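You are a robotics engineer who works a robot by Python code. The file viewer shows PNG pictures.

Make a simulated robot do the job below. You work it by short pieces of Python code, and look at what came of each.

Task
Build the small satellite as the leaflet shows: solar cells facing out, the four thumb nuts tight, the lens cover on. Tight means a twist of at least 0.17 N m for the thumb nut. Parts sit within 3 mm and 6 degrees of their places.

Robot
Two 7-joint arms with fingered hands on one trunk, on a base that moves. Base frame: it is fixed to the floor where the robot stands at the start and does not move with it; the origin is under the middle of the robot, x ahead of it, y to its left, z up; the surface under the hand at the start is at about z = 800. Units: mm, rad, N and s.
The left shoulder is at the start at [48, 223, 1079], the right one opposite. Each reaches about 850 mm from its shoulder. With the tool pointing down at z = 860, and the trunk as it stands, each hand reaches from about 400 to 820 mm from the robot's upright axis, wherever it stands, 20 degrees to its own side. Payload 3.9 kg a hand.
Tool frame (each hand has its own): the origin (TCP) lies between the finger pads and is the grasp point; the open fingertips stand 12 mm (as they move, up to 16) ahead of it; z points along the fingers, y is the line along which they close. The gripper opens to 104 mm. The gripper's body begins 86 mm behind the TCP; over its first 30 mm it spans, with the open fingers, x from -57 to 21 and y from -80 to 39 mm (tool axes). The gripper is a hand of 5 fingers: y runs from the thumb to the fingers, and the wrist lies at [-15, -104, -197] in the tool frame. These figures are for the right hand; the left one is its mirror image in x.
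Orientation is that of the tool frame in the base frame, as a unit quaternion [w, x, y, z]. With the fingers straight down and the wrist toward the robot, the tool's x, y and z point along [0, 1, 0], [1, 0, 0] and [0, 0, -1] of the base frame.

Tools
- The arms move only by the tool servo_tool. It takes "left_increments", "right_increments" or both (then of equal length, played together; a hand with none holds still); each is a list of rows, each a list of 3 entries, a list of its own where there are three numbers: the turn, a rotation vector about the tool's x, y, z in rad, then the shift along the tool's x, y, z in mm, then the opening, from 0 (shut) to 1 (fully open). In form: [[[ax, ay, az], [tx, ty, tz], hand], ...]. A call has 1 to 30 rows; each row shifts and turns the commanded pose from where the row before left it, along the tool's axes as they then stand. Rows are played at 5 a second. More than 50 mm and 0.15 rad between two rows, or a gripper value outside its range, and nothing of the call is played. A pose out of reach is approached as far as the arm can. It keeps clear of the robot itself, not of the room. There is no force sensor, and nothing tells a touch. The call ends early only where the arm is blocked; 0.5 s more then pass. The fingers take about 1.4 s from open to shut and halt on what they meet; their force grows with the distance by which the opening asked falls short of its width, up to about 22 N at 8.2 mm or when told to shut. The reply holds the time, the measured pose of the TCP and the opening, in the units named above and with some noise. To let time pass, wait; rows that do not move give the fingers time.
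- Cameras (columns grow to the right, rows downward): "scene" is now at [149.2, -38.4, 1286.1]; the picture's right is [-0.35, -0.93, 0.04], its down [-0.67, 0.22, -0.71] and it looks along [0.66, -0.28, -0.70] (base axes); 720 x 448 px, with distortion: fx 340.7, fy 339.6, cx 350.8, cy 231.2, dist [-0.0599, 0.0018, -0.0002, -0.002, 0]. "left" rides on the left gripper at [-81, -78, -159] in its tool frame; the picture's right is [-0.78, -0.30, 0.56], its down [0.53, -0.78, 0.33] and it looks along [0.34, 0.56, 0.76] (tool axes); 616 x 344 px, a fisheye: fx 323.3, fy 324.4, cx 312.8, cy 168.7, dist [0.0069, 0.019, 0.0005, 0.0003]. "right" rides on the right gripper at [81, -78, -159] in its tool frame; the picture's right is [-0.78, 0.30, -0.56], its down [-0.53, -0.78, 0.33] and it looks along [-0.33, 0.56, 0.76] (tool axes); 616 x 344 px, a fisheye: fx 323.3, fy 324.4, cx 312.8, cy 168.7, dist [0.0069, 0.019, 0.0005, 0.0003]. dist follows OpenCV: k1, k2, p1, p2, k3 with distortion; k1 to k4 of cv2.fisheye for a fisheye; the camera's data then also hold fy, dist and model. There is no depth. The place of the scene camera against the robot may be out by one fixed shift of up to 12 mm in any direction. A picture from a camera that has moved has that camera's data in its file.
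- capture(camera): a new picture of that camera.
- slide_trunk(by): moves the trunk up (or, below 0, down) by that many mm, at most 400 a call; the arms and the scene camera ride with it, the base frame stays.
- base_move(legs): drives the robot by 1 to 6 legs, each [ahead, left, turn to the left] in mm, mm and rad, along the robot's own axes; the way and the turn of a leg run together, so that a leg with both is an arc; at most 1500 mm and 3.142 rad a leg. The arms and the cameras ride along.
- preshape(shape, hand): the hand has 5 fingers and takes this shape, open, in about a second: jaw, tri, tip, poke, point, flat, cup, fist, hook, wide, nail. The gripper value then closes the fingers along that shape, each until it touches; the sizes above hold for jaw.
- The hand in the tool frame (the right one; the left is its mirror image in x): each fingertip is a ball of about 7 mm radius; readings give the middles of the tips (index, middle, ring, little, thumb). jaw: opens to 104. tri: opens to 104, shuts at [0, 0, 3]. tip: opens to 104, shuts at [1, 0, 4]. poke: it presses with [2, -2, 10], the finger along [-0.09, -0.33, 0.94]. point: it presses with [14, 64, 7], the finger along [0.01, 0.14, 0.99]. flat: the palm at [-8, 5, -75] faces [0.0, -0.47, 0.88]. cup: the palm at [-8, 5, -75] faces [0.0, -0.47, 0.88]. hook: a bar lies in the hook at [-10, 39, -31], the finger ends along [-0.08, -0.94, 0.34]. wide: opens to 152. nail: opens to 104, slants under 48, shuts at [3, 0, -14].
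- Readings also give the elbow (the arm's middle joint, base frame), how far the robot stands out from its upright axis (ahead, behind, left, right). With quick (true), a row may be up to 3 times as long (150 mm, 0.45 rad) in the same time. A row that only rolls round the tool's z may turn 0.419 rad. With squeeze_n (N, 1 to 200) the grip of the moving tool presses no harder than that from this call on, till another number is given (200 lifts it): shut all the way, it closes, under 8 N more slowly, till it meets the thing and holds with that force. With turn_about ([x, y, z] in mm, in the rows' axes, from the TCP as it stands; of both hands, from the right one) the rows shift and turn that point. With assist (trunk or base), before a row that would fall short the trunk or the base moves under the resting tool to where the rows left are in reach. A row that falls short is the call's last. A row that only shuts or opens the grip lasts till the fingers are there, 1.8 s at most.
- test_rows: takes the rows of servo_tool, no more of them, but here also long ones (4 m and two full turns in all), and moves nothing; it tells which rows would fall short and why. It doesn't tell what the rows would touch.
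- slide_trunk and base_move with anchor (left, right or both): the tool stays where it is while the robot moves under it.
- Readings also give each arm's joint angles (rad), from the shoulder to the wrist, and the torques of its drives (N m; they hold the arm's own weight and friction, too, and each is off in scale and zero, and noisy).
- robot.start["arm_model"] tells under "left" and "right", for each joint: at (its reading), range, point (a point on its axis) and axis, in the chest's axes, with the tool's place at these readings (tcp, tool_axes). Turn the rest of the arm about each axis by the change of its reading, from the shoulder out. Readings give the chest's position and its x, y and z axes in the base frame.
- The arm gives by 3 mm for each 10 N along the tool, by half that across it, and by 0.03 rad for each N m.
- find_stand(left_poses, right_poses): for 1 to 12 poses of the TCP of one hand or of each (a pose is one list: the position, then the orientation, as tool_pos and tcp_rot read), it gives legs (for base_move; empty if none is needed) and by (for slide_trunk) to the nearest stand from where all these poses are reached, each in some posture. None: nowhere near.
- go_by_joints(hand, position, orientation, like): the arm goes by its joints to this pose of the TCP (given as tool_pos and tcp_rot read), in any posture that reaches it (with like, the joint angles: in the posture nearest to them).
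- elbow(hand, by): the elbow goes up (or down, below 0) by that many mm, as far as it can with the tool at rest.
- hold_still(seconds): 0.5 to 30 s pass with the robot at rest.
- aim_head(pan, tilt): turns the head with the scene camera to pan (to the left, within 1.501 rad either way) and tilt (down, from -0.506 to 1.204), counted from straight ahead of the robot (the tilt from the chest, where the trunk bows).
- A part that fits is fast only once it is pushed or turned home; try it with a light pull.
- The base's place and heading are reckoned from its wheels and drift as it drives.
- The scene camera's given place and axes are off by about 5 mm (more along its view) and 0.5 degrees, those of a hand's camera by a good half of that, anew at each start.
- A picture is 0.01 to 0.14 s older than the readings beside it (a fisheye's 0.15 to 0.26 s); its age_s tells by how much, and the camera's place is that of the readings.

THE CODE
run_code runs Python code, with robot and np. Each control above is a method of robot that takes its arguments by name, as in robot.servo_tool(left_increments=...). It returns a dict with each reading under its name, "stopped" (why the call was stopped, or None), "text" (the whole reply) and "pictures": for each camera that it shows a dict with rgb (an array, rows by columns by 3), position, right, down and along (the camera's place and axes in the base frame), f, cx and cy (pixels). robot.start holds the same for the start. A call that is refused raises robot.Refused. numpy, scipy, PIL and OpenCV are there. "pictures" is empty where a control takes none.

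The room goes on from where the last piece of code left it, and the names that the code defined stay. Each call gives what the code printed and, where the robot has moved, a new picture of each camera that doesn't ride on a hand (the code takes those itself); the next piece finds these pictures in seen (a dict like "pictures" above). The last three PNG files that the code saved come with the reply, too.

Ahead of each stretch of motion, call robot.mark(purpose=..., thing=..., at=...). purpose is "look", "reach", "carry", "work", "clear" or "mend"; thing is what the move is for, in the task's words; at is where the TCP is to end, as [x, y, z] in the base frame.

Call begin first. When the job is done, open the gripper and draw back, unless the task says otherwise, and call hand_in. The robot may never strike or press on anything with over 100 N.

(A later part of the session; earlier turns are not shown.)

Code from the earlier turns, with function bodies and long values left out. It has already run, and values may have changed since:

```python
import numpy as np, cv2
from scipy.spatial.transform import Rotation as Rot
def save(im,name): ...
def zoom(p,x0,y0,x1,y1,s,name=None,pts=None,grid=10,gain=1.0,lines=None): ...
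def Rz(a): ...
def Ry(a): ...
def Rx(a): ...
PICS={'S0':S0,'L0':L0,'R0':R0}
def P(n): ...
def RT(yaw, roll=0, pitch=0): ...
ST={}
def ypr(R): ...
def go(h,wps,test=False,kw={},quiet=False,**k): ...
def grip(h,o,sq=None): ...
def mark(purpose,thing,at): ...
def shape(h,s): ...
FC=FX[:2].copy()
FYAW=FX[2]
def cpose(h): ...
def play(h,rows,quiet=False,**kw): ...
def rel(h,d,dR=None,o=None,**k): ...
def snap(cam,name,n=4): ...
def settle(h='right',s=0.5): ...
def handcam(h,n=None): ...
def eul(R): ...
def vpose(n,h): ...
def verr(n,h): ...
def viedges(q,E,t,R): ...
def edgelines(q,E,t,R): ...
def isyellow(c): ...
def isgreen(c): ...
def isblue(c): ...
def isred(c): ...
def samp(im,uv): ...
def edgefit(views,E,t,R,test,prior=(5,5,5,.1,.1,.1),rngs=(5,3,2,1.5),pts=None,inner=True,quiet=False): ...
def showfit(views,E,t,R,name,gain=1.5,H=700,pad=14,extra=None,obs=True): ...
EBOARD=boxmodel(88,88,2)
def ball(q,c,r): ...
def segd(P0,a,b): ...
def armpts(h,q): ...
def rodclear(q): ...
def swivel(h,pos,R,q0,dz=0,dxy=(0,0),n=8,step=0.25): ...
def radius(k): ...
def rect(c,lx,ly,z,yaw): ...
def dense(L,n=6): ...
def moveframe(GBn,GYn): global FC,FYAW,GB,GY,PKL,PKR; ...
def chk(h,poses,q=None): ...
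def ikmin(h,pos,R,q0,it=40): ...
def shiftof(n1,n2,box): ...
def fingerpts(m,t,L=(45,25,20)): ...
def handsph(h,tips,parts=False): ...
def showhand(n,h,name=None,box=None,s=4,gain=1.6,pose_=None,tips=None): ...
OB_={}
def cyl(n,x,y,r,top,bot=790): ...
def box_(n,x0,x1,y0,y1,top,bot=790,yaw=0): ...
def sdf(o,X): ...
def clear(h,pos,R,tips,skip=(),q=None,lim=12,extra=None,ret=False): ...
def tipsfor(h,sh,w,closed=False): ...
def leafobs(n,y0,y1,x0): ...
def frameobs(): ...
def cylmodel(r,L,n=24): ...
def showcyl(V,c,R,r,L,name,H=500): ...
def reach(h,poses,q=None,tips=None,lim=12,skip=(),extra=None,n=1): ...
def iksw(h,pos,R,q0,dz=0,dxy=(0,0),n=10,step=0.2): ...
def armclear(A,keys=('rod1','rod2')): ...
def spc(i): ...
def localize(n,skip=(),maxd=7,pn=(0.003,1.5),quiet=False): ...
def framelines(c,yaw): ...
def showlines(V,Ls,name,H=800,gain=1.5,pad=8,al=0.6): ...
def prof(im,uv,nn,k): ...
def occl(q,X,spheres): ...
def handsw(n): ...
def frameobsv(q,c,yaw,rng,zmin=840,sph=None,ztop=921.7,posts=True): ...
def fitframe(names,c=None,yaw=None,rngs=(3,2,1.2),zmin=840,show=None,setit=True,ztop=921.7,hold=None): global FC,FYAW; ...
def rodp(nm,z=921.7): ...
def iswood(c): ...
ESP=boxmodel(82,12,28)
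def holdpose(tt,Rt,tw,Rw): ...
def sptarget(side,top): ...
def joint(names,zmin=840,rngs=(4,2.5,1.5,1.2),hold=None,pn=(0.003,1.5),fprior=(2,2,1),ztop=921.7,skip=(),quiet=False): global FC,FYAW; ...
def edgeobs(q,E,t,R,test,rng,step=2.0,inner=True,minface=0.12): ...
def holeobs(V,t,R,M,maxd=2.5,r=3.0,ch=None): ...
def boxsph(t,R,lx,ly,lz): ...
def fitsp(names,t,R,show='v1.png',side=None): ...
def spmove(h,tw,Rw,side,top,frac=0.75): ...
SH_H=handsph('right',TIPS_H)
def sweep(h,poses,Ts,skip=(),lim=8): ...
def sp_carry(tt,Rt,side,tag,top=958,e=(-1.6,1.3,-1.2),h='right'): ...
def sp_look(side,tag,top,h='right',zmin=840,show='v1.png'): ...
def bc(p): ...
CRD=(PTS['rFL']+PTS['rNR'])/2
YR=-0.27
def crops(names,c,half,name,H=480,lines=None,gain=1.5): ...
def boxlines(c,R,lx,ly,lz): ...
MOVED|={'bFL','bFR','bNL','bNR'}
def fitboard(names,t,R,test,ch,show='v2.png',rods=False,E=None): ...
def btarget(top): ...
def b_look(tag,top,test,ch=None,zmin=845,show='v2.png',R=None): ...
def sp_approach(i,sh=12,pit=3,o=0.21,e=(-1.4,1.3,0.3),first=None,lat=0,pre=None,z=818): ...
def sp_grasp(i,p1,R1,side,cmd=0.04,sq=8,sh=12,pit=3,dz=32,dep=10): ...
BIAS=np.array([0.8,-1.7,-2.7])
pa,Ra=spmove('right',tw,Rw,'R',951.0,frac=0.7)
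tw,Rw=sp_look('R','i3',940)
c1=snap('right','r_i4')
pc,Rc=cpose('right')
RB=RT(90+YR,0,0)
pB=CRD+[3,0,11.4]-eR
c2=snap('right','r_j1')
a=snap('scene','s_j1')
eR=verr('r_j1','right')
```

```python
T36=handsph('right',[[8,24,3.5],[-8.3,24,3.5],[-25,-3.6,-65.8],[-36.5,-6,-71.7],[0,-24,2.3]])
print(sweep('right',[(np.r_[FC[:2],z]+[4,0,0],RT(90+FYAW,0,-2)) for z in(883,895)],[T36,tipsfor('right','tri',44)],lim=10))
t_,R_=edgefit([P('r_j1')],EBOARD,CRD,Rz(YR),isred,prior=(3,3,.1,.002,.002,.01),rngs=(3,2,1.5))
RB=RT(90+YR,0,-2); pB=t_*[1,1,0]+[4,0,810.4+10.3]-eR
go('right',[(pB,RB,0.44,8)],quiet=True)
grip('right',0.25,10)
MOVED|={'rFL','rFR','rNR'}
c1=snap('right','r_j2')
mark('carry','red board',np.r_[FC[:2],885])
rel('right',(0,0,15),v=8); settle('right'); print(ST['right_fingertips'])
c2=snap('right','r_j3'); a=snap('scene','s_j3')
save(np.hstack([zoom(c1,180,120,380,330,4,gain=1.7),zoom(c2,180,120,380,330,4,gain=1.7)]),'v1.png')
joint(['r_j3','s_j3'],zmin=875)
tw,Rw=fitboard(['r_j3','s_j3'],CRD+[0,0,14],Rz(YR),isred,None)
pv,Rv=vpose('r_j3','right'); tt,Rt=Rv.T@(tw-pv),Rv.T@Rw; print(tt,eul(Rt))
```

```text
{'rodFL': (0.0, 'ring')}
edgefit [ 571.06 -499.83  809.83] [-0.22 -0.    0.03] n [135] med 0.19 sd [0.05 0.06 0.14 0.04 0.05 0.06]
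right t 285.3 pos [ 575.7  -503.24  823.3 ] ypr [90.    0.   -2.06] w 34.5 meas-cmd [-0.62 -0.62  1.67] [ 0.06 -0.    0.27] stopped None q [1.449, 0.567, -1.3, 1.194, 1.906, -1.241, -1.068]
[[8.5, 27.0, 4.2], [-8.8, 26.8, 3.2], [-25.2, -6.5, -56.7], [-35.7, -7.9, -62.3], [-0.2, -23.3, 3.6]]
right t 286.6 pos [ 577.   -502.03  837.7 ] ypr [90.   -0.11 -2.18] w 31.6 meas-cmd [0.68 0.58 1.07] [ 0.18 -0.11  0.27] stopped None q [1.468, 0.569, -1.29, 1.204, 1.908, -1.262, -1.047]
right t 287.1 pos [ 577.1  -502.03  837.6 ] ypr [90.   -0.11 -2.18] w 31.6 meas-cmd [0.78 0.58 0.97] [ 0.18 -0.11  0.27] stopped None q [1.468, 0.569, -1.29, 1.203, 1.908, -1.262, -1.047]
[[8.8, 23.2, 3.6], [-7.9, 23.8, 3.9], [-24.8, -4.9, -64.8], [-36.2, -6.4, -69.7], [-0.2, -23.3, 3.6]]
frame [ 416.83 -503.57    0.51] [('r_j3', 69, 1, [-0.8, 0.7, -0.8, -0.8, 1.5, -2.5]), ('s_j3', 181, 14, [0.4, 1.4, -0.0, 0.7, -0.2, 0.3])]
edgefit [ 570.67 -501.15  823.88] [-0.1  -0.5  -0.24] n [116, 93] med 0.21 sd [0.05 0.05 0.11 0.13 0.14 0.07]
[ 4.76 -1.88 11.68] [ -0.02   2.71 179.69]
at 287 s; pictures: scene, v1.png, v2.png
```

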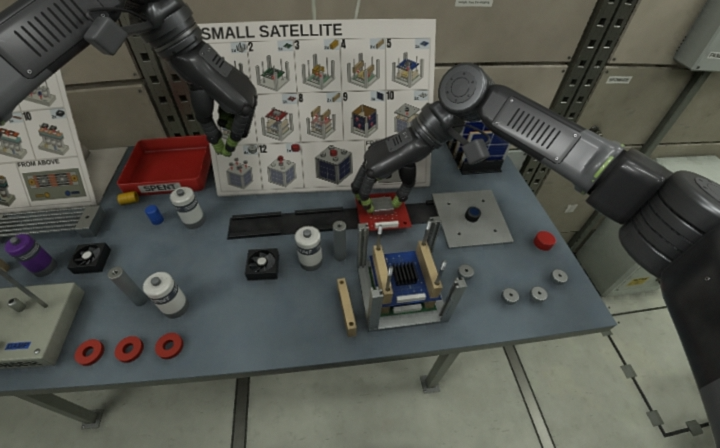

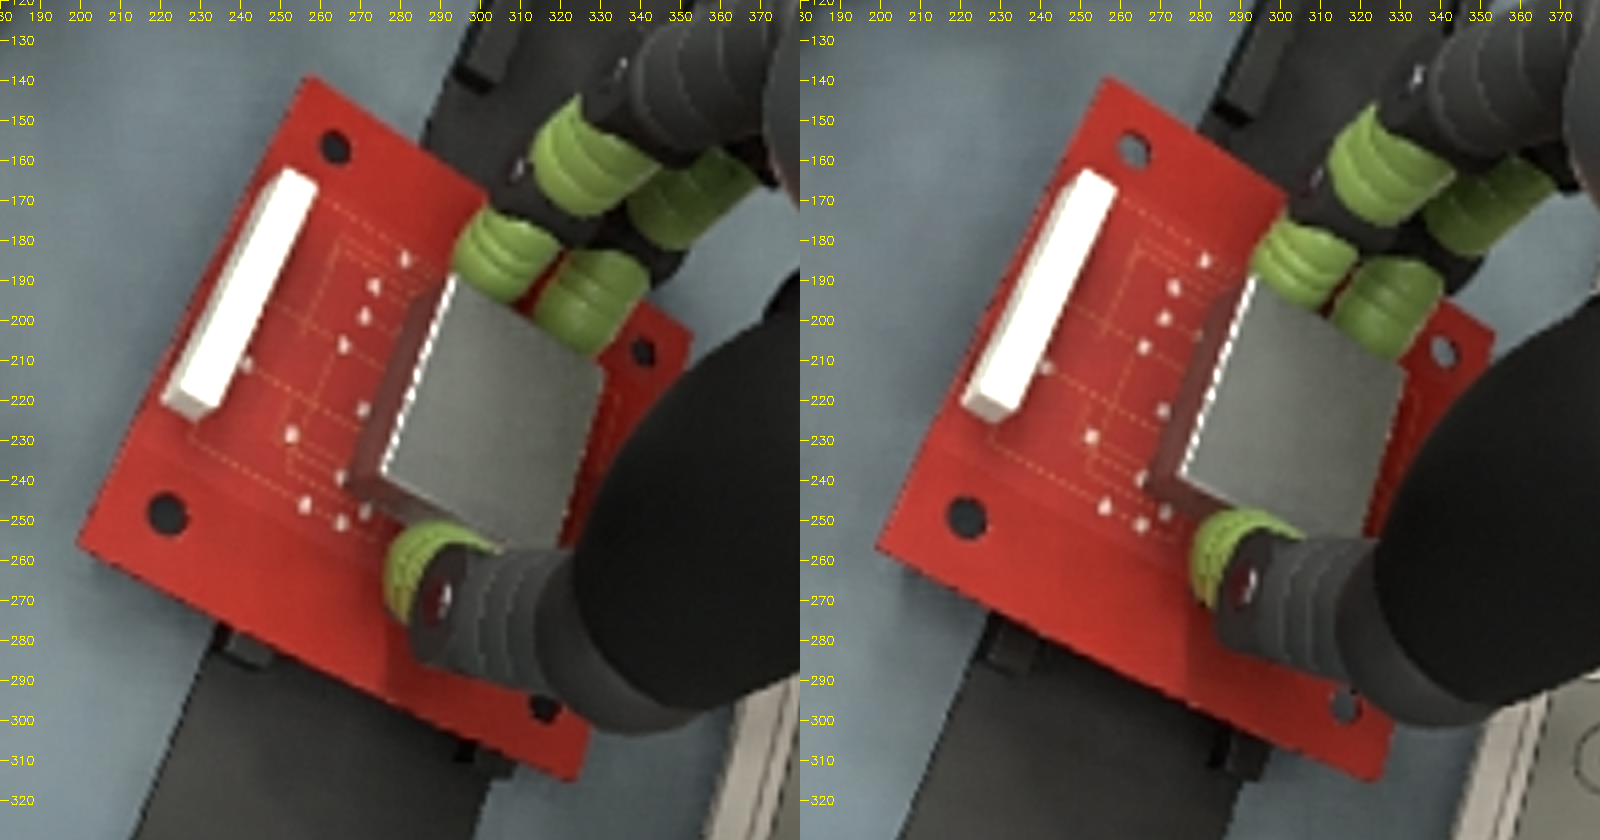

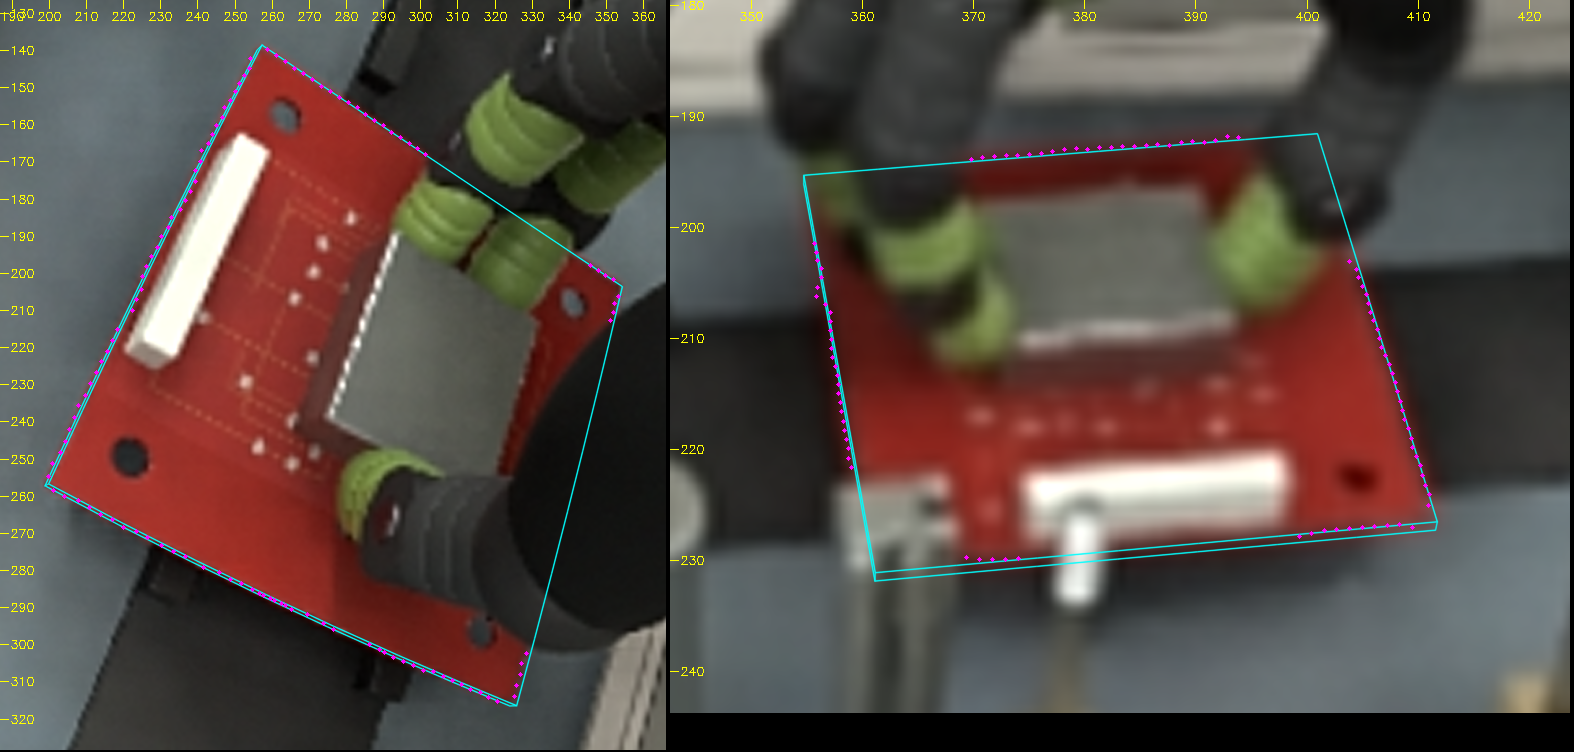

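```python
for top in (873,877,881,885): print(top,sweep('right',[holdpose(tt,Rt,*btarget(top))],[handsph('right',ST['right_fingertips'])],lim=8),sweep('right',[holdpose(tt,Rt,*btarget(top))],[tipsfor('right','tri',42)],lim=8))
p_,R_=holdpose(tt,Rt,*btarget(927.5)); p_=p_-np.array([-1.2,1.0,-0.6]); print(p_,ypr(R_))
pc,Rc=cpose('right')
go('right',[(pc+[0,0,35],None,None,14),((560,-502,950),R_,None,28),(p_+[25,0,9],R_,None,28),(p_,R_,None,10)],blend=30); settle('right')
tw,Rw=b_look('j4',927.5,isred,zmin=875)
```

```text
873 {'rodFL': (6.0, 'ring')} {'rodFL': (-1.1, 'ring')}
877 {'rodFL': (6.7, 'ring')} {'rodFL': (-0.3, 'ring')}
881 {} {'rodFL': (1.9, 'ring')}
885 {} {'rodFL': (4.9, 'ring')}
[ 422.84 -503.2   939.83] [90.5   0.31 -2.71]
right t 290.4 pos [ 422.7  -502.14  942.4 ] ypr [90.47  0.45 -2.75] w 31.6 meas-cmd [-0.14  1.06  2.57] [ 0.05  0.14 -0.03] stopped None q [1.588, 0.909, -1.241, 1.927, 1.963, -1.234, -0.588]
right t 290.9 pos [ 422.6  -502.24  942.5 ] ypr [90.47  0.33 -2.75] w 31.6 meas-cmd [-0.24  0.96  2.67] [ 0.05  0.02 -0.03] stopped None q [1.588, 0.909, -1.239, 1.927, 1.965, -1.234, -0.588]
[[8.8, 23.2, 3.6], [-7.9, 23.8, 3.9], [-24.8, -4.9, -64.8], [-36.2, -6.4, -69.7], [-0.2, -23.3, 3.6]] 31.6
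frame [ 416.8  -503.17    0.8 ] [('r_j4', 58, 3, [-1.7, -5.7, 0.8, -0.3, 2.5, -1.5]), ('s_j4', 98, 13, [-0.2, 0.5, -0.1, 0.4, 0.0, 0.0])]
vision [ 421.82 -501.2   940.11] [90.54  0.15 -2.69] vis-cmd [-1.02  2.    0.27] [-0.02 -0.17  0.04]
edgefit [ 416.97 -502.73  928.64] [ 0.66 -0.17  0.11] n [115, 115] med 0.29 sd [0.05 0.05 0.11 0.12 0.12 0.06]
FL [0.26 0.37 6.77] FR [0.09 0.36 6.98] NL [0.26 0.53 6.9 ] NR [0.09 0.53 7.1 ] 
in tool [ 4.83 -2.01 11.4 ] [ -0.12   2.86 179.96]
at 291 s; pictures: scene, v2.png
```

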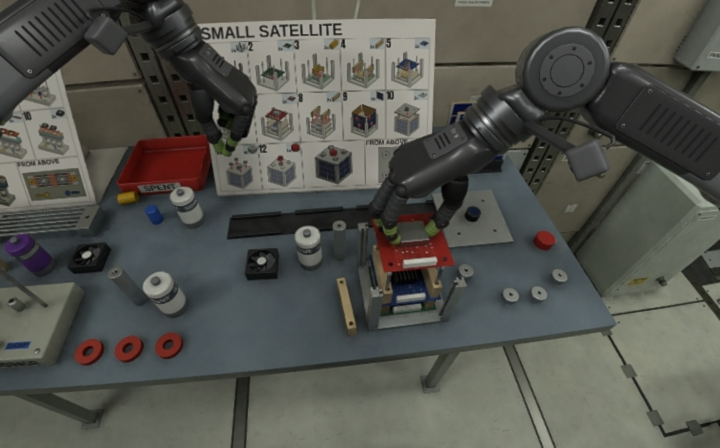

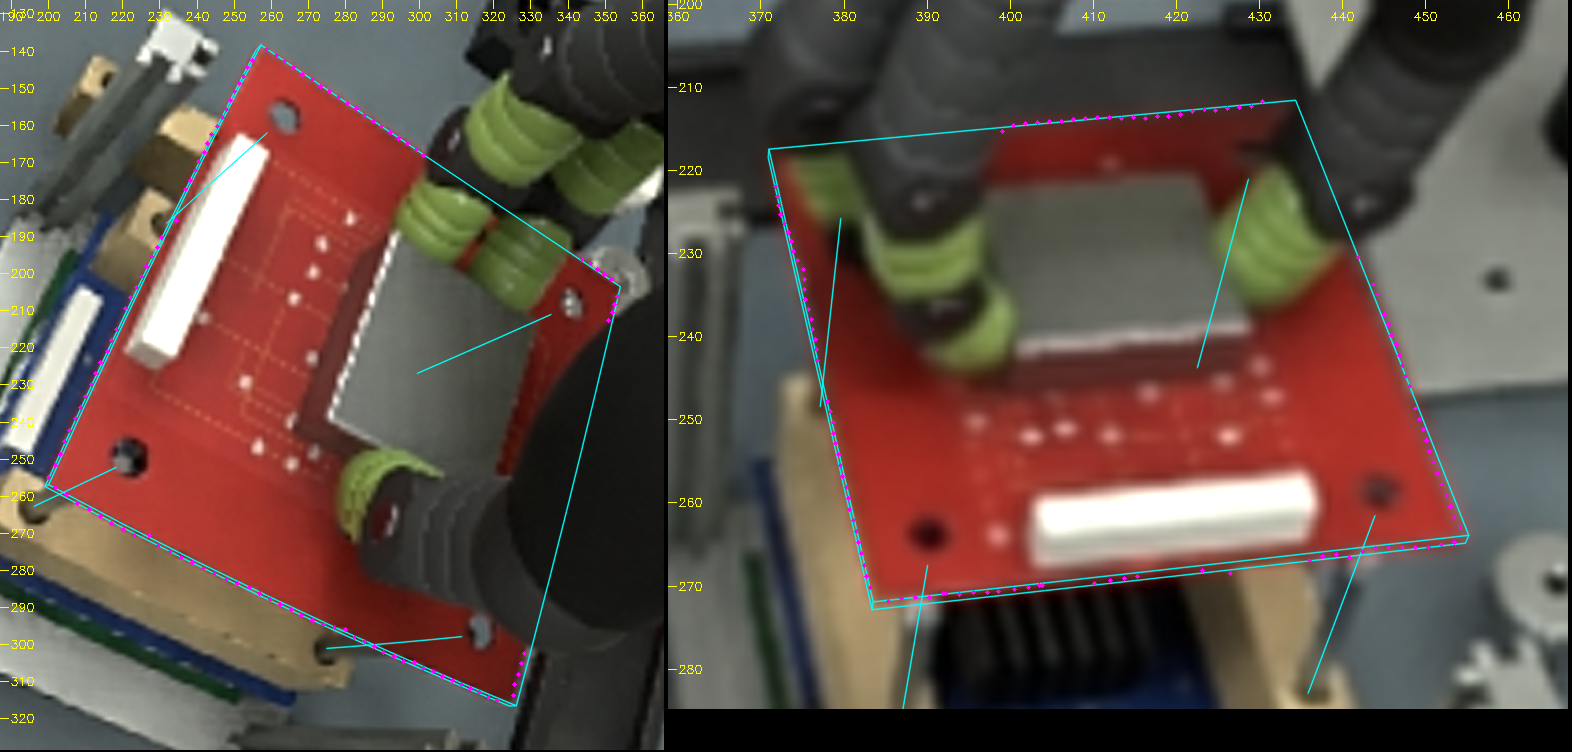

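```python
pc,Rc=cpose('right')
go('right',[(pc+[-0.1,-0.3,-3],None,None,3),(pc+[-0.1,-0.3,-11],None,None,2.5)],blend=0.3); settle('right')
tw,Rw=b_look('j5',917.6,isred,zmin=875)
```

```text
right t 292.4 pos [ 422.1  -502.74  929.9 ] ypr [90.47  0.33 -2.75] w 31.5 meas-cmd [-0.64  0.76  1.07] [ 0.05  0.02 -0.03] stopped None q [1.562, 0.911, -1.248, 1.932, 1.944, -1.215, -0.597]
right t 292.9 pos [ 422.1  -502.74  929.9 ] ypr [90.47  0.33 -2.75] w 31.5 meas-cmd [-0.64  0.76  1.07] [ 0.05  0.02 -0.03] stopped None q [1.564, 0.911, -1.248, 1.934, 1.944, -1.216, -0.597]
[[8.8, 23.2, 3.6], [-7.9, 22.9, 3.4], [-24.8, -4.9, -64.8], [-36.2, -6.4, -69.7], [-0.2, -23.3, 3.6]] 31.5
frame [ 417.14 -503.35    0.65] [('r_j5', 56, 2, [0.2, -3.5, -2.5, -1.3, 2.8, -1.0]), ('s_j5', 87, 13, [-0.1, 1.3, -0.0, 0.9, 0.0, 0.2])]
vision [ 422.44 -500.96  927.87] [90.39  0.21 -2.78] vis-cmd [-0.3   2.55 -0.96] [ 0.08 -0.1  -0.11]
edgefit [ 417.69 -502.51  915.65] [0.65 0.35 0.48] n [112, 114] med 0.27 sd [0.05 0.05 0.09 0.11 0.11 0.07]
FL [ 0.54  0.84 -6.12] FR [ 0.55  0.84 -6.54] NL [ 0.55  0.83 -5.56] NR [ 0.55  0.84 -5.98] 
in tool [ 4.72 -2.11 12.15] [  -0.26    2.43 -179.72]
at 293 s; pictures: scene, v2.png
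```

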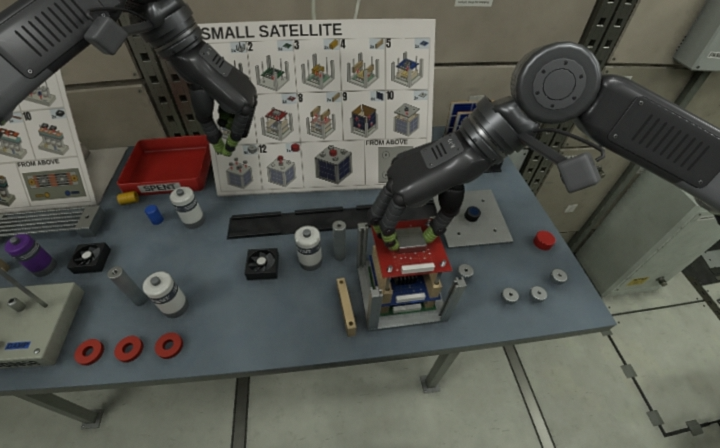

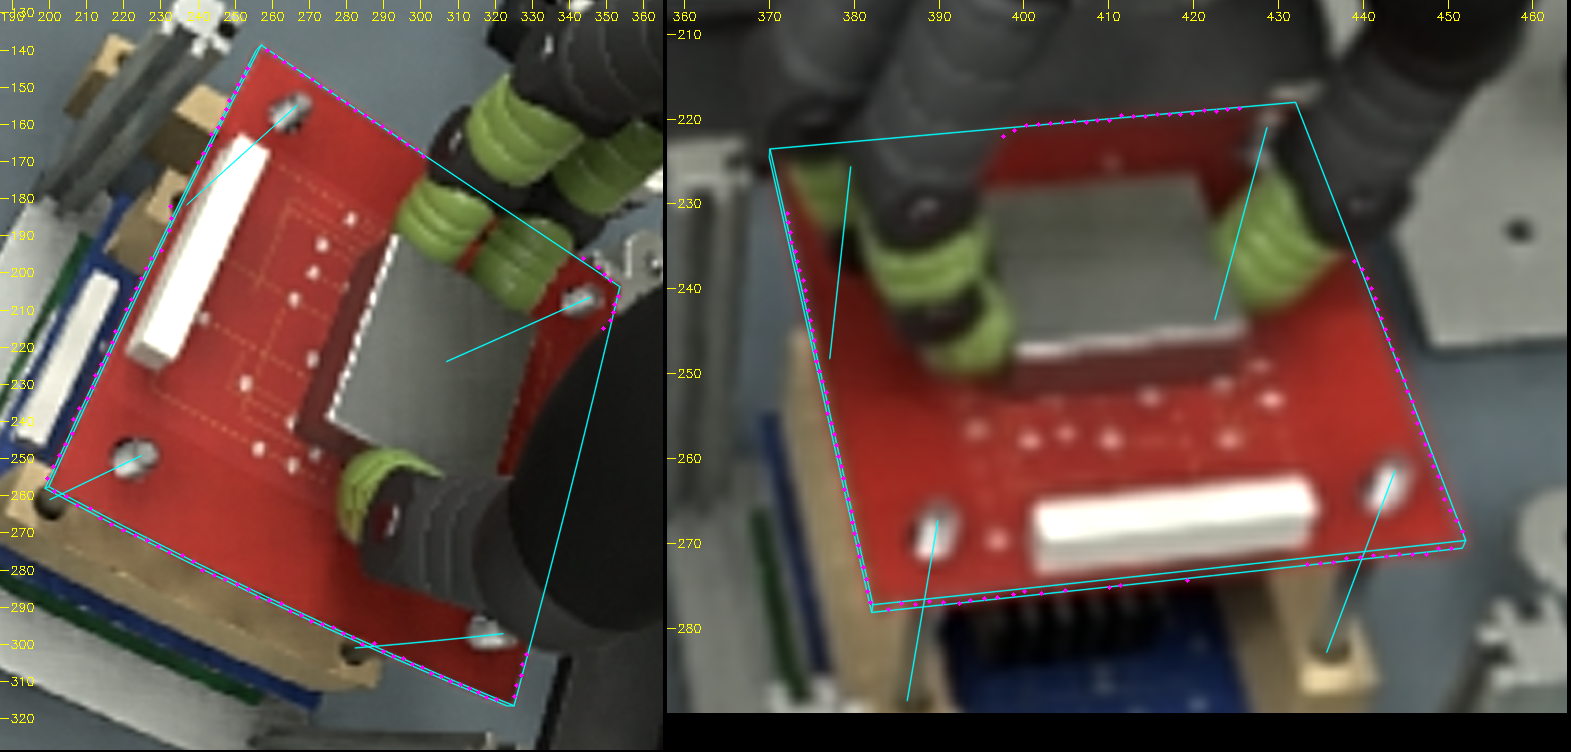

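```python
pc,Rc=cpose('right')
go('right',[(pc+[-0.3,-0.6,-10],None,None,5),(pc+[-0.2,-1.0,-37],None,None,9),(pc+[-0.2,-1.1,-45],None,None,4)],blend=4); settle('right')
tw,Rw=b_look('j6',872.8,isred,zmin=880)
OB_.pop('heatsink'); box_('board',FC[0]-44,FC[0]+44,FC[1]-44,FC[1]+44,872.9); box_('shield',FC[0]-10.5,FC[0]+19.5,FC[1]-18,FC[1]+18,885)
c,y=spc(5)
for pit in (4,8,12):
    for sh in (0,5,9):
        R1=RT(90+y,0,pit); p1=np.r_[c[:2],818]+R1[:,0]*sh
        print(pit,sh,clear('right',p1,R1,tipsfor('right','jaw',20),skip=['table','sp5'],lim=12))
TT=handsph('right',[[8,12,3.5],[-8.3,12,3.5],[-25,-3.6,-65.8],[-36.5,-6,-71.7],[0,-12,2.3]])
for nm,Ts,yw in(('jaw',[SH_H,tipsfor('right','jaw',19)],5),('tri',[TT,tipsfor('right','tri',19)],0)):
  for pit in (2,8):
    for sh in (0,5,9):
        Rt_=Rx(-pit)@Rz(yw)@Ry(180); tt_=Rx(-pit)@np.array([-sh,-sh*0.1-1,-10])
        print(nm,pit,sh,[(top,sweep('right',[holdpose(tt_,Rt_,*sptarget('R',top))],Ts,lim=5)) for top in (906,910)])
```

```text
right t 294.9 pos [ 423.5  -502.64  887.6 ] ypr [90.58  0.33 -2.64] w 31.5 meas-cmd [0.96 1.96 3.77] [-0.07  0.02  0.09] stopped None q [1.475, 0.922, -1.274, 1.944, 1.88, -1.152, -0.641]
right t 295.4 pos [ 423.6  -502.74  887.5 ] ypr [90.47  0.45 -2.41] w 31.6 meas-cmd [1.06 1.86 3.67] [-0.3   0.13 -0.03] stopped None q [1.477, 0.92, -1.276, 1.943, 1.878, -1.154, -0.639]
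[[8.8, 23.2, 3.6], [-7.6, 24.0, 4.2], [-24.8, -4.9, -64.8], [-36.2, -6.4, -69.7], [-0.2, -23.3, 3.6]] 31.6
frame [ 417.27 -503.44    0.58] [('r_j6', 104, 3, [0.8, -6.8, -0.9, -1.5, 2.4, -1.6]), ('s_j6', 104, 13, [0.2, 2.0, 0.1, 1.2, -0.3, 0.3])]
vision [ 422.22 -501.14  885.88] [90.4   0.07 -2.63] vis-cmd [-0.32  3.46  2.05] [-0.07 -0.25 -0.1 ]
edgefit [ 417.38 -502.38  873.69] [0.74 0.15 0.74] n [100, 87] med 0.17 sd [0.05 0.04 0.1  0.11 0.13 0.07]
FL [  0.02   1.15 -48.36] FR [  0.2    1.15 -48.54] NL [  0.02   0.97 -47.49] NR [  0.21   0.97 -47.66] 
in tool [ 4.84 -1.76 12.13] [  -0.34    2.49 -179.31]
4 0 [(2.0, 'board', 'thumb'), (7.7, 'postNL', 'thumb'), (8.7, 'fbase', 'thumbtip')]
4 5 [(1.5, 'board', 'thumb'), (2.7, 'postNL', 'thumb'), (8.4, 'fbase', 'thumbtip'), (10.8, 'rodNL', 'thumb')]
4 9 [(-1.2, 'postNL', 'thumb'), (1.1, 'board', 'thumb'), (8.2, 'fbase', 'thumbtip'), (9.5, 'rodNL', 'thumb')]
8 0 [(5.6, 'board', 'thumb'), (9.0, 'postNL', 'thumb'), (9.6, 'fbase', 'thumbtip')]
8 5 [(4.3, 'postNL', 'thumb'), (5.1, 'board', 'thumb'), (9.3, 'fbase', 'thumbtip')]
8 9 [(0.7, 'postNL', 'thumb'), (4.8, 'board', 'thumb'), (9.1, 'fbase', 'thumbtip')]
12 0 [(9.3, 'board', 'thumb'), (10.5, 'fbase', 'thumbtip'), (11.3, 'postNL', 'thumb')]
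12 5 [(6.8, 'postNL', 'thumb'), (8.9, 'board', 'thumb'), (10.3, 'fbase', 'thumbtip')]
12 9 [(3.2, 'postNL', 'thumb'), (8.5, 'board', 'thumb'), (10.1, 'fbase', 'thumbtip')]
jaw 2 0 [(906, {'shield': (-0.6, 'indextip'), 'rodFR': (1.9, 'ringtip')}), (910, {'rodFR': (1.9, 'ringtip'), 'shield': (3.4, 'indextip')})]
jaw 2 5 [(906, {'shield': (-0.6, 'middletip'), 'rodFR': (4.7, 'littletip')}), (910, {'rodFR': (4.7, 'littletip'), 'shield': (3.4, 'middletip')})]
jaw 2 9 [(906, {'shield': (-0.6, 'middletip'), 'rodFR': (4.4, 'littletip')}), (910, {'rodFR': (4.4, 'littletip'), 'shield': (3.4, 'middletip')})]
jaw 8 0 [(906, {'shield': (-2.3, 'indextip'), 'rodFR': (1.9, 'ringtip')}), (910, {'rodFR': (1.9, 'ringtip'), 'shield': (1.7, 'indextip')})]
jaw 8 5 [(906, {'shield': (-2.3, 'middletip')}), (910, {'shield': (1.7, 'middletip')})]
jaw 8 9 [(906, {'shield': (-2.3, 'middletip')}), (910, {'shield': (1.7, 'middletip')})]
tri 2 0 [(906, {'shield': (-0.6, 'indextip')}), (910, {'shield': (3.4, 'indextip')})]
tri 2 5 [(906, {'shield': (-0.6, 'middletip')}), (910, {'shield': (3.4, 'middletip')})]
tri 2 9 [(906, {'shield': (-0.6, 'middletip')}), (910, {'shield': (3.4, 'middletip')})]
tri 8 0 [(906, {'shield': (-2.3, 'indextip')}), (910, {'shield': (1.7, 'indextip')})]
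tri 8 5 [(906, {'shield': (-2.3, 'middletip')}), (910, {'shield': (1.7, 'middletip')})]
tri 8 9 [(906, {'shield': (-2.3, 'middletip')}), (910, {'shield': (1.7, 'middletip')})]
at 295 s; pictures: scene, v2.png
```

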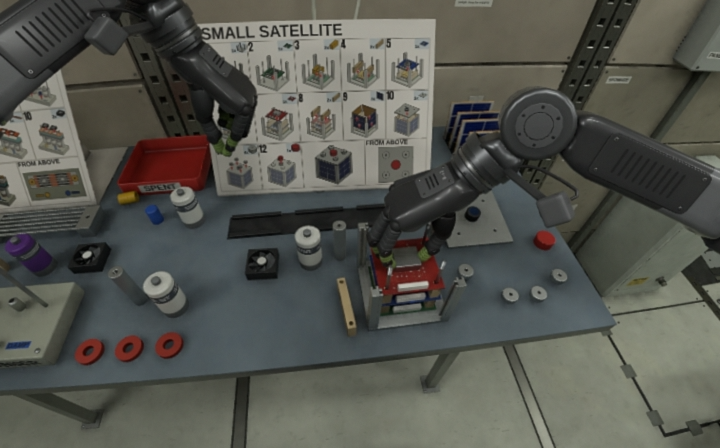

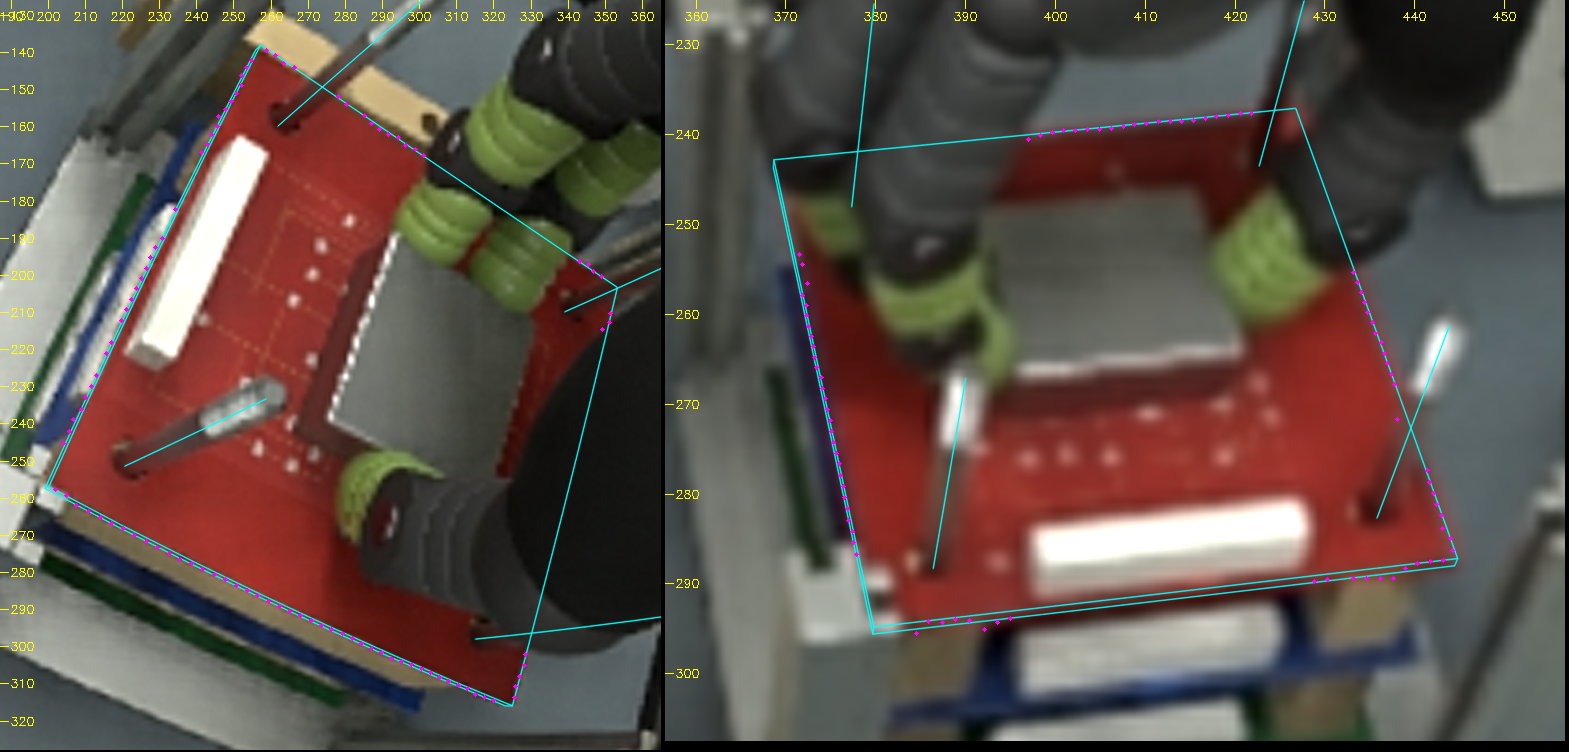

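```python
pc,Rc=cpose('right')
mark('clear','red board',pc+[0,0,65])
go('right',[(pc+[0,-0.5,3],None,0.41,2)],quiet=True)
pc,Rc=cpose('right')
p1,R1,d1=sp_approach(5,sh=0,pit=10,o=0.21,lat=1.0,e=(-1.5,1.5,0.0),first=[(pc+[0,0,22],None,None,12),(pc+[0,0,62],None,None,25)])
print('correction',d1, clear('right',p1,R1,ST['right_fingertips'],skip=['table','sp5'],lim=12))
zoom(PICS['s_sp5a'],280,180,500,350,5,'v2.png',gain=1.5)
```

```text
right t 299.9 pos [ 393.99 -417.64  848.2 ] ypr [95.4   0.13  9.99] w 21.6 meas-cmd [-0.66 -0.69  2.2 ] [0.   0.13 0.26] stopped None q [1.574, 0.593, -1.48, 1.955, 1.628, -1.18, -0.337]
right t 300.4 pos [ 393.89 -417.74  848.5 ] ypr [95.41  0.01  9.99] w 21.6 meas-cmd [-0.76 -0.79  2.5 ] [0.01 0.01 0.27] stopped None q [1.576, 0.595, -1.48, 1.955, 1.628, -1.18, -0.337]
[[9.4, 17.6, 3.8], [-8.8, 17.7, 3.9], [-25.0, -7.1, -53.9], [-35.9, -7.5, -61.4], [0.2, -19.1, 2.8]]
r_sp5a loc 1 med 0.02 [ 0.09  0.33  0.91 -0.4   0.16 -0.02] bad set()
vision [ 394.02 -416.45  848.05] [95.32  0.24  9.94] vis-cmd [-0.64  0.5   2.05] [0.03 0.24 0.17]
edgefit [-0.27  1.75 19.63] [  0.24  -9.99 179.97] n [109] med 0.23 sd [0.07 0.05 0.03 0.09 0.1  0.11]
expected [ 0.77  3.54 19.63] want [ 0.    2.12 17.8 ]
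correction [ 0.33 -0.66 -1.74] [(5.9, 'board', 'thumb'), (8.8, 'fbase', 'thumbtip'), (10.9, 'postNL', 'thumb')]
at 300 s; pictures: scene, v1.png, v2.png
```

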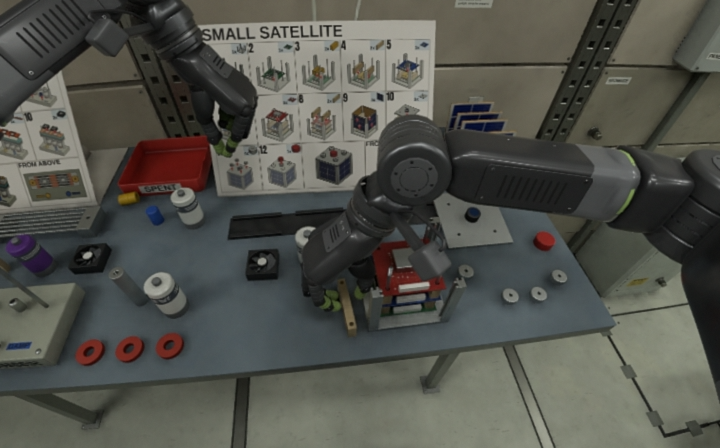

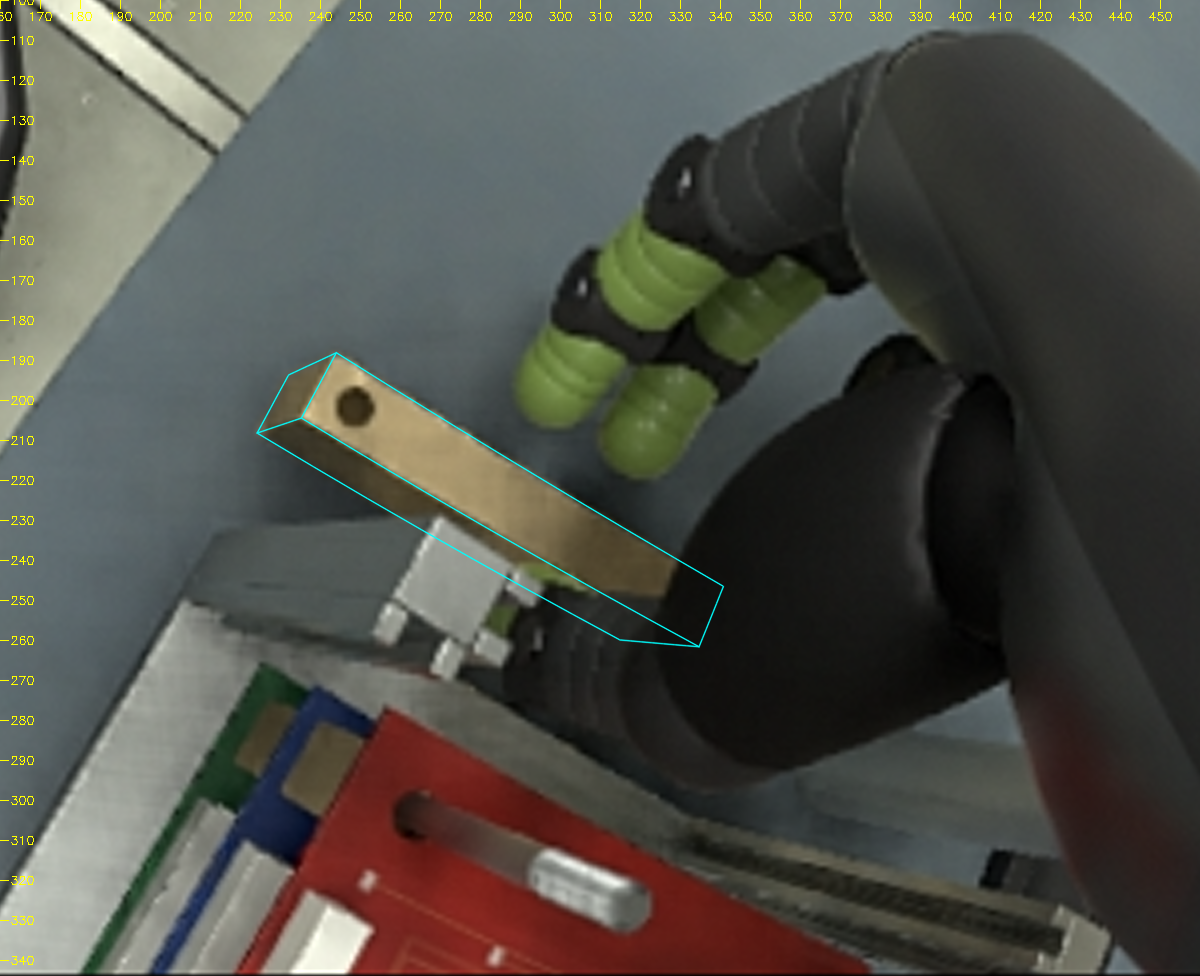

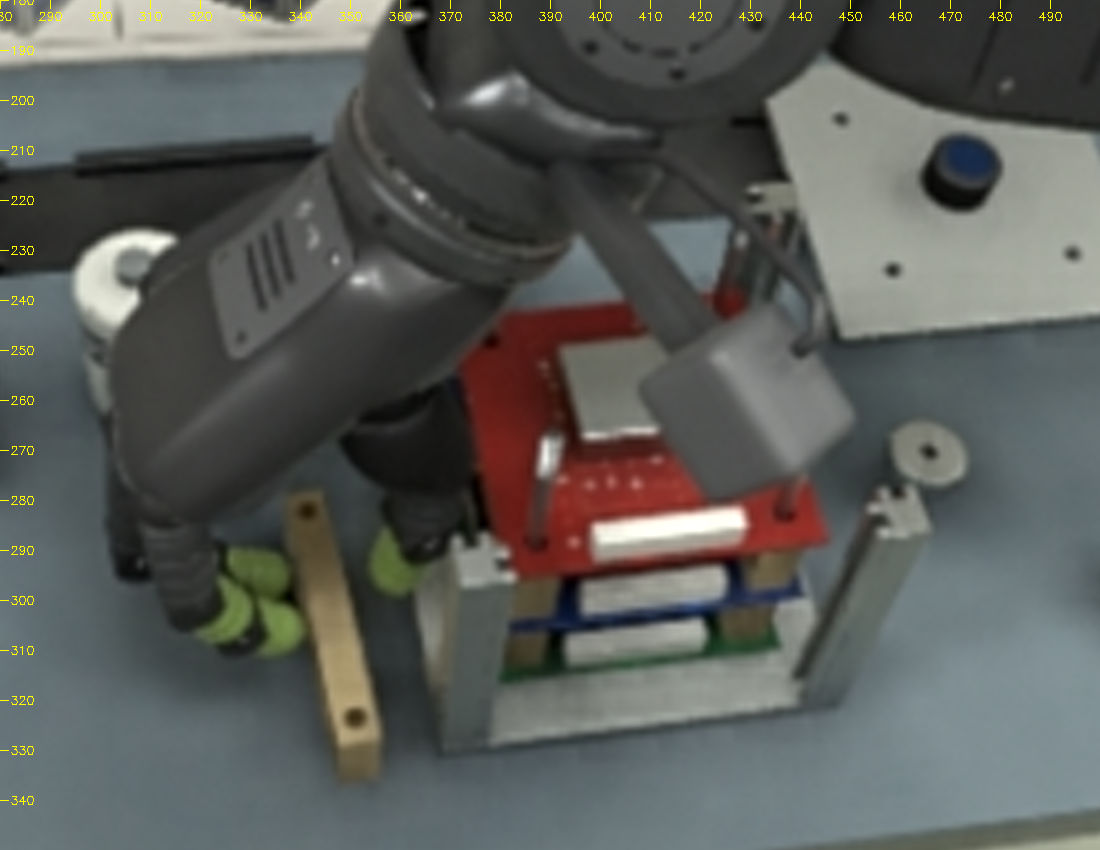

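```python
def sp_grasp(i,p1,R1,side,cmd=0.04,sq=8,sh=12,pit=3,dz=32,dep=10,yws=(3,7,11),h='right'):
    go(h,[(p1,R1,None,9)],quiet=True)
    grip(h,cmd,sq)
    mark('carry','spacer',sptarget(side,900)[0])
    rel(h,(0,0,dz),v=12,quiet=True); settle(h); print(ST[h+'_fingertips'])
    n=h[0]+'_sp%db'%i; snap(h,n); q=handcam(h,n); OB_.pop('sp%d'%i,None); best=None
    for yw in yws:
      for pt in (pit,pit/3):
        Rt_=Rx(-pt)@Rz(yw)@Ry(181); tt_=Rx(-pt)@np.array([-sh,-sh*np.sin(np.radians(yw))-1.5,-dep+1.5])
        t_,R_=edgefit([q],ESP,tt_,Rt_,iswood,prior=(3,2,0.6,.05,.05,.1),rngs=(6,4,2,1.5),quiet=True); k=len(edgefit.OB[0][1])
        if best is None or k>best[0]: best=(k,t_,R_)
    tt,Rt=edgefit([q],ESP,best[1],best[2],iswood,prior=(3,2,1.5,.05,.05,.1),rngs=(2,1.5))
    showfit([q],ESP,tt,Rt,'v1.png',gain=1.5,pad=30)
    return tt,Rt
tt,Rt=sp_grasp(5,p1+d1*[1,0.5,0.7],R1,'R',sh=0,pit=10,yws=(-3,0,3))
print(sweep('right',[holdpose(tt+BIAS,Rt,*sptarget('R',top)) for top in (910,920)],[handsph('right',ST['right_fingertips']),tipsfor('right','tri',19)]),ypr(holdpose(tt,Rt,*sptarget('R',900))[1]))
```

```text
right t 303.5 pos [ 395.59 -416.44  817.7 ] ypr [95.4   0.13  9.99] w 11.2 meas-cmd [0.61 0.84 0.92] [0.   0.13 0.26] stopped None q [1.52, 0.592, -1.51, 1.941, 1.571, -1.141, -0.354]
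[[9.1, 10.6, 3.8], [-9.3, 11.0, 3.4], [-25.3, -7.1, -61.1], [-35.7, -7.4, -67.8], [0.5, -12.5, 1.4]]
right t 305.9 pos [ 395.99 -416.94  849.  ] ypr [95.4   0.13  9.99] w 11.2 meas-cmd [1.01 0.34 0.22] [0.   0.13 0.26] stopped None q [1.567, 0.595, -1.466, 1.951, 1.628, -1.192, -0.34]
[[9.1, 10.6, 3.8], [-9.3, 11.0, 3.4], [-25.4, -4.9, -66.3], [-37.2, -5.5, -69.9], [0.5, -12.5, 1.4]]
edgefit [-0.57 -0.96 -8.11] [   0.12   -2.21 -179.15] n [102] med 0.16 sd [0.11 0.21 0.39 0.2  0.23 0.16]
{'shield': (2.3, 'indextip')} [90.7  -0.85  2.21]
at 306 s; pictures: scene, v1.png
```

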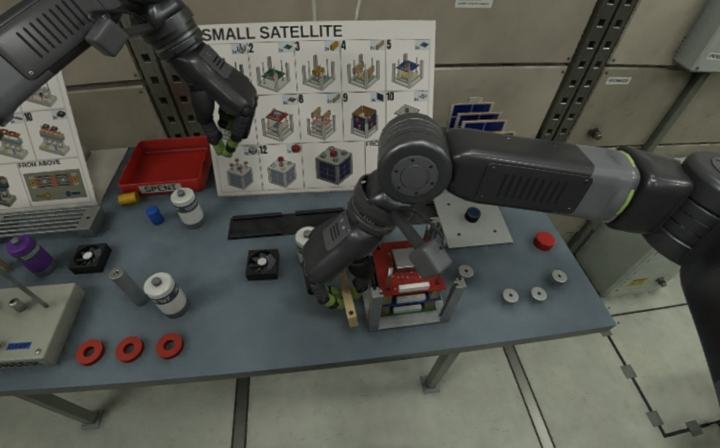

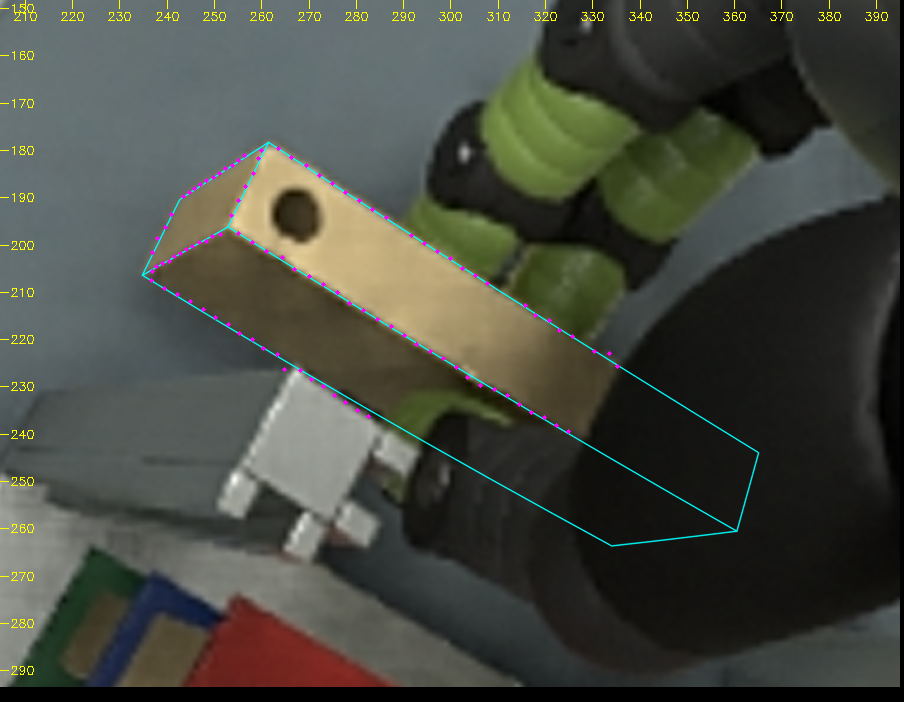

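```python
Rt_m=Rot.from_euler('ZXY',eul(Rt)+[0,-1.5,0],degrees=True).as_matrix()
tw,Rw=sp_carry(tt+BIAS,Rt_m,'R','k1',top=953.5,e=(-1.0,2.0,-0.6))
```

```text
right t 308.2 pos [ 419.3  -537.34  943.1 ] ypr [90.72 -0.9   3.56] w 9.8 meas-cmd [ 0.32  0.13 -0.04] [ 0.15 -0.05  0.02] stopped None q [1.627, 0.951, -1.257, 1.946, 1.93, -1.325, -0.593]
right t 308.7 pos [ 419.2  -537.44  943.3 ] ypr [90.72 -0.9   3.56] w 9.8 meas-cmd [0.22 0.03 0.16] [ 0.15 -0.05  0.02] stopped None q [1.628, 0.951, -1.257, 1.948, 1.929, -1.325, -0.593]
[[7.9, 11.3, 3.9], [-8.6, 10.9, 2.9], [-25.4, -4.9, -66.3], [-37.2, -5.5, -69.9], [-0.1, -11.5, 3.4]]
frame [ 416.79 -503.5     0.49] [('r_k1', 139, 3, [0.5, -4.0, -0.3, -1.0, 1.9, -1.8]), ('s_k1', 159, 11, [0.4, 0.6, 0.1, 0.5, -0.4, 0.1])]
vision [ 418.62 -535.32  941.11] [90.55 -1.16  3.52] vis-cmd [-0.36  2.16 -2.03] [ 0.2  -0.32 -0.14]
edgefit [ 417.89 -538.46  952.97] [ 0.19  1.99 -0.9 ] n [96, 118] med 0.18 sd [0.07 0.04 0.08 0.14 0.17 0.09]
holes [('r_k1', [[1.09, 0.21]]), ('s_k1', [[0.01, 0.16]])]
F bottom hole-rod [ 1.24 -0.18  3.83] top [ 0.8  -1.16]
N bottom hole-rod [1.24 0.21 2.76] top [ 0.81 -0.76]
in tool [  0.52  -3.86 -11.66] [   0.4    -5.5  -179.71]
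at 309 s; pictures: scene, v1.png
```

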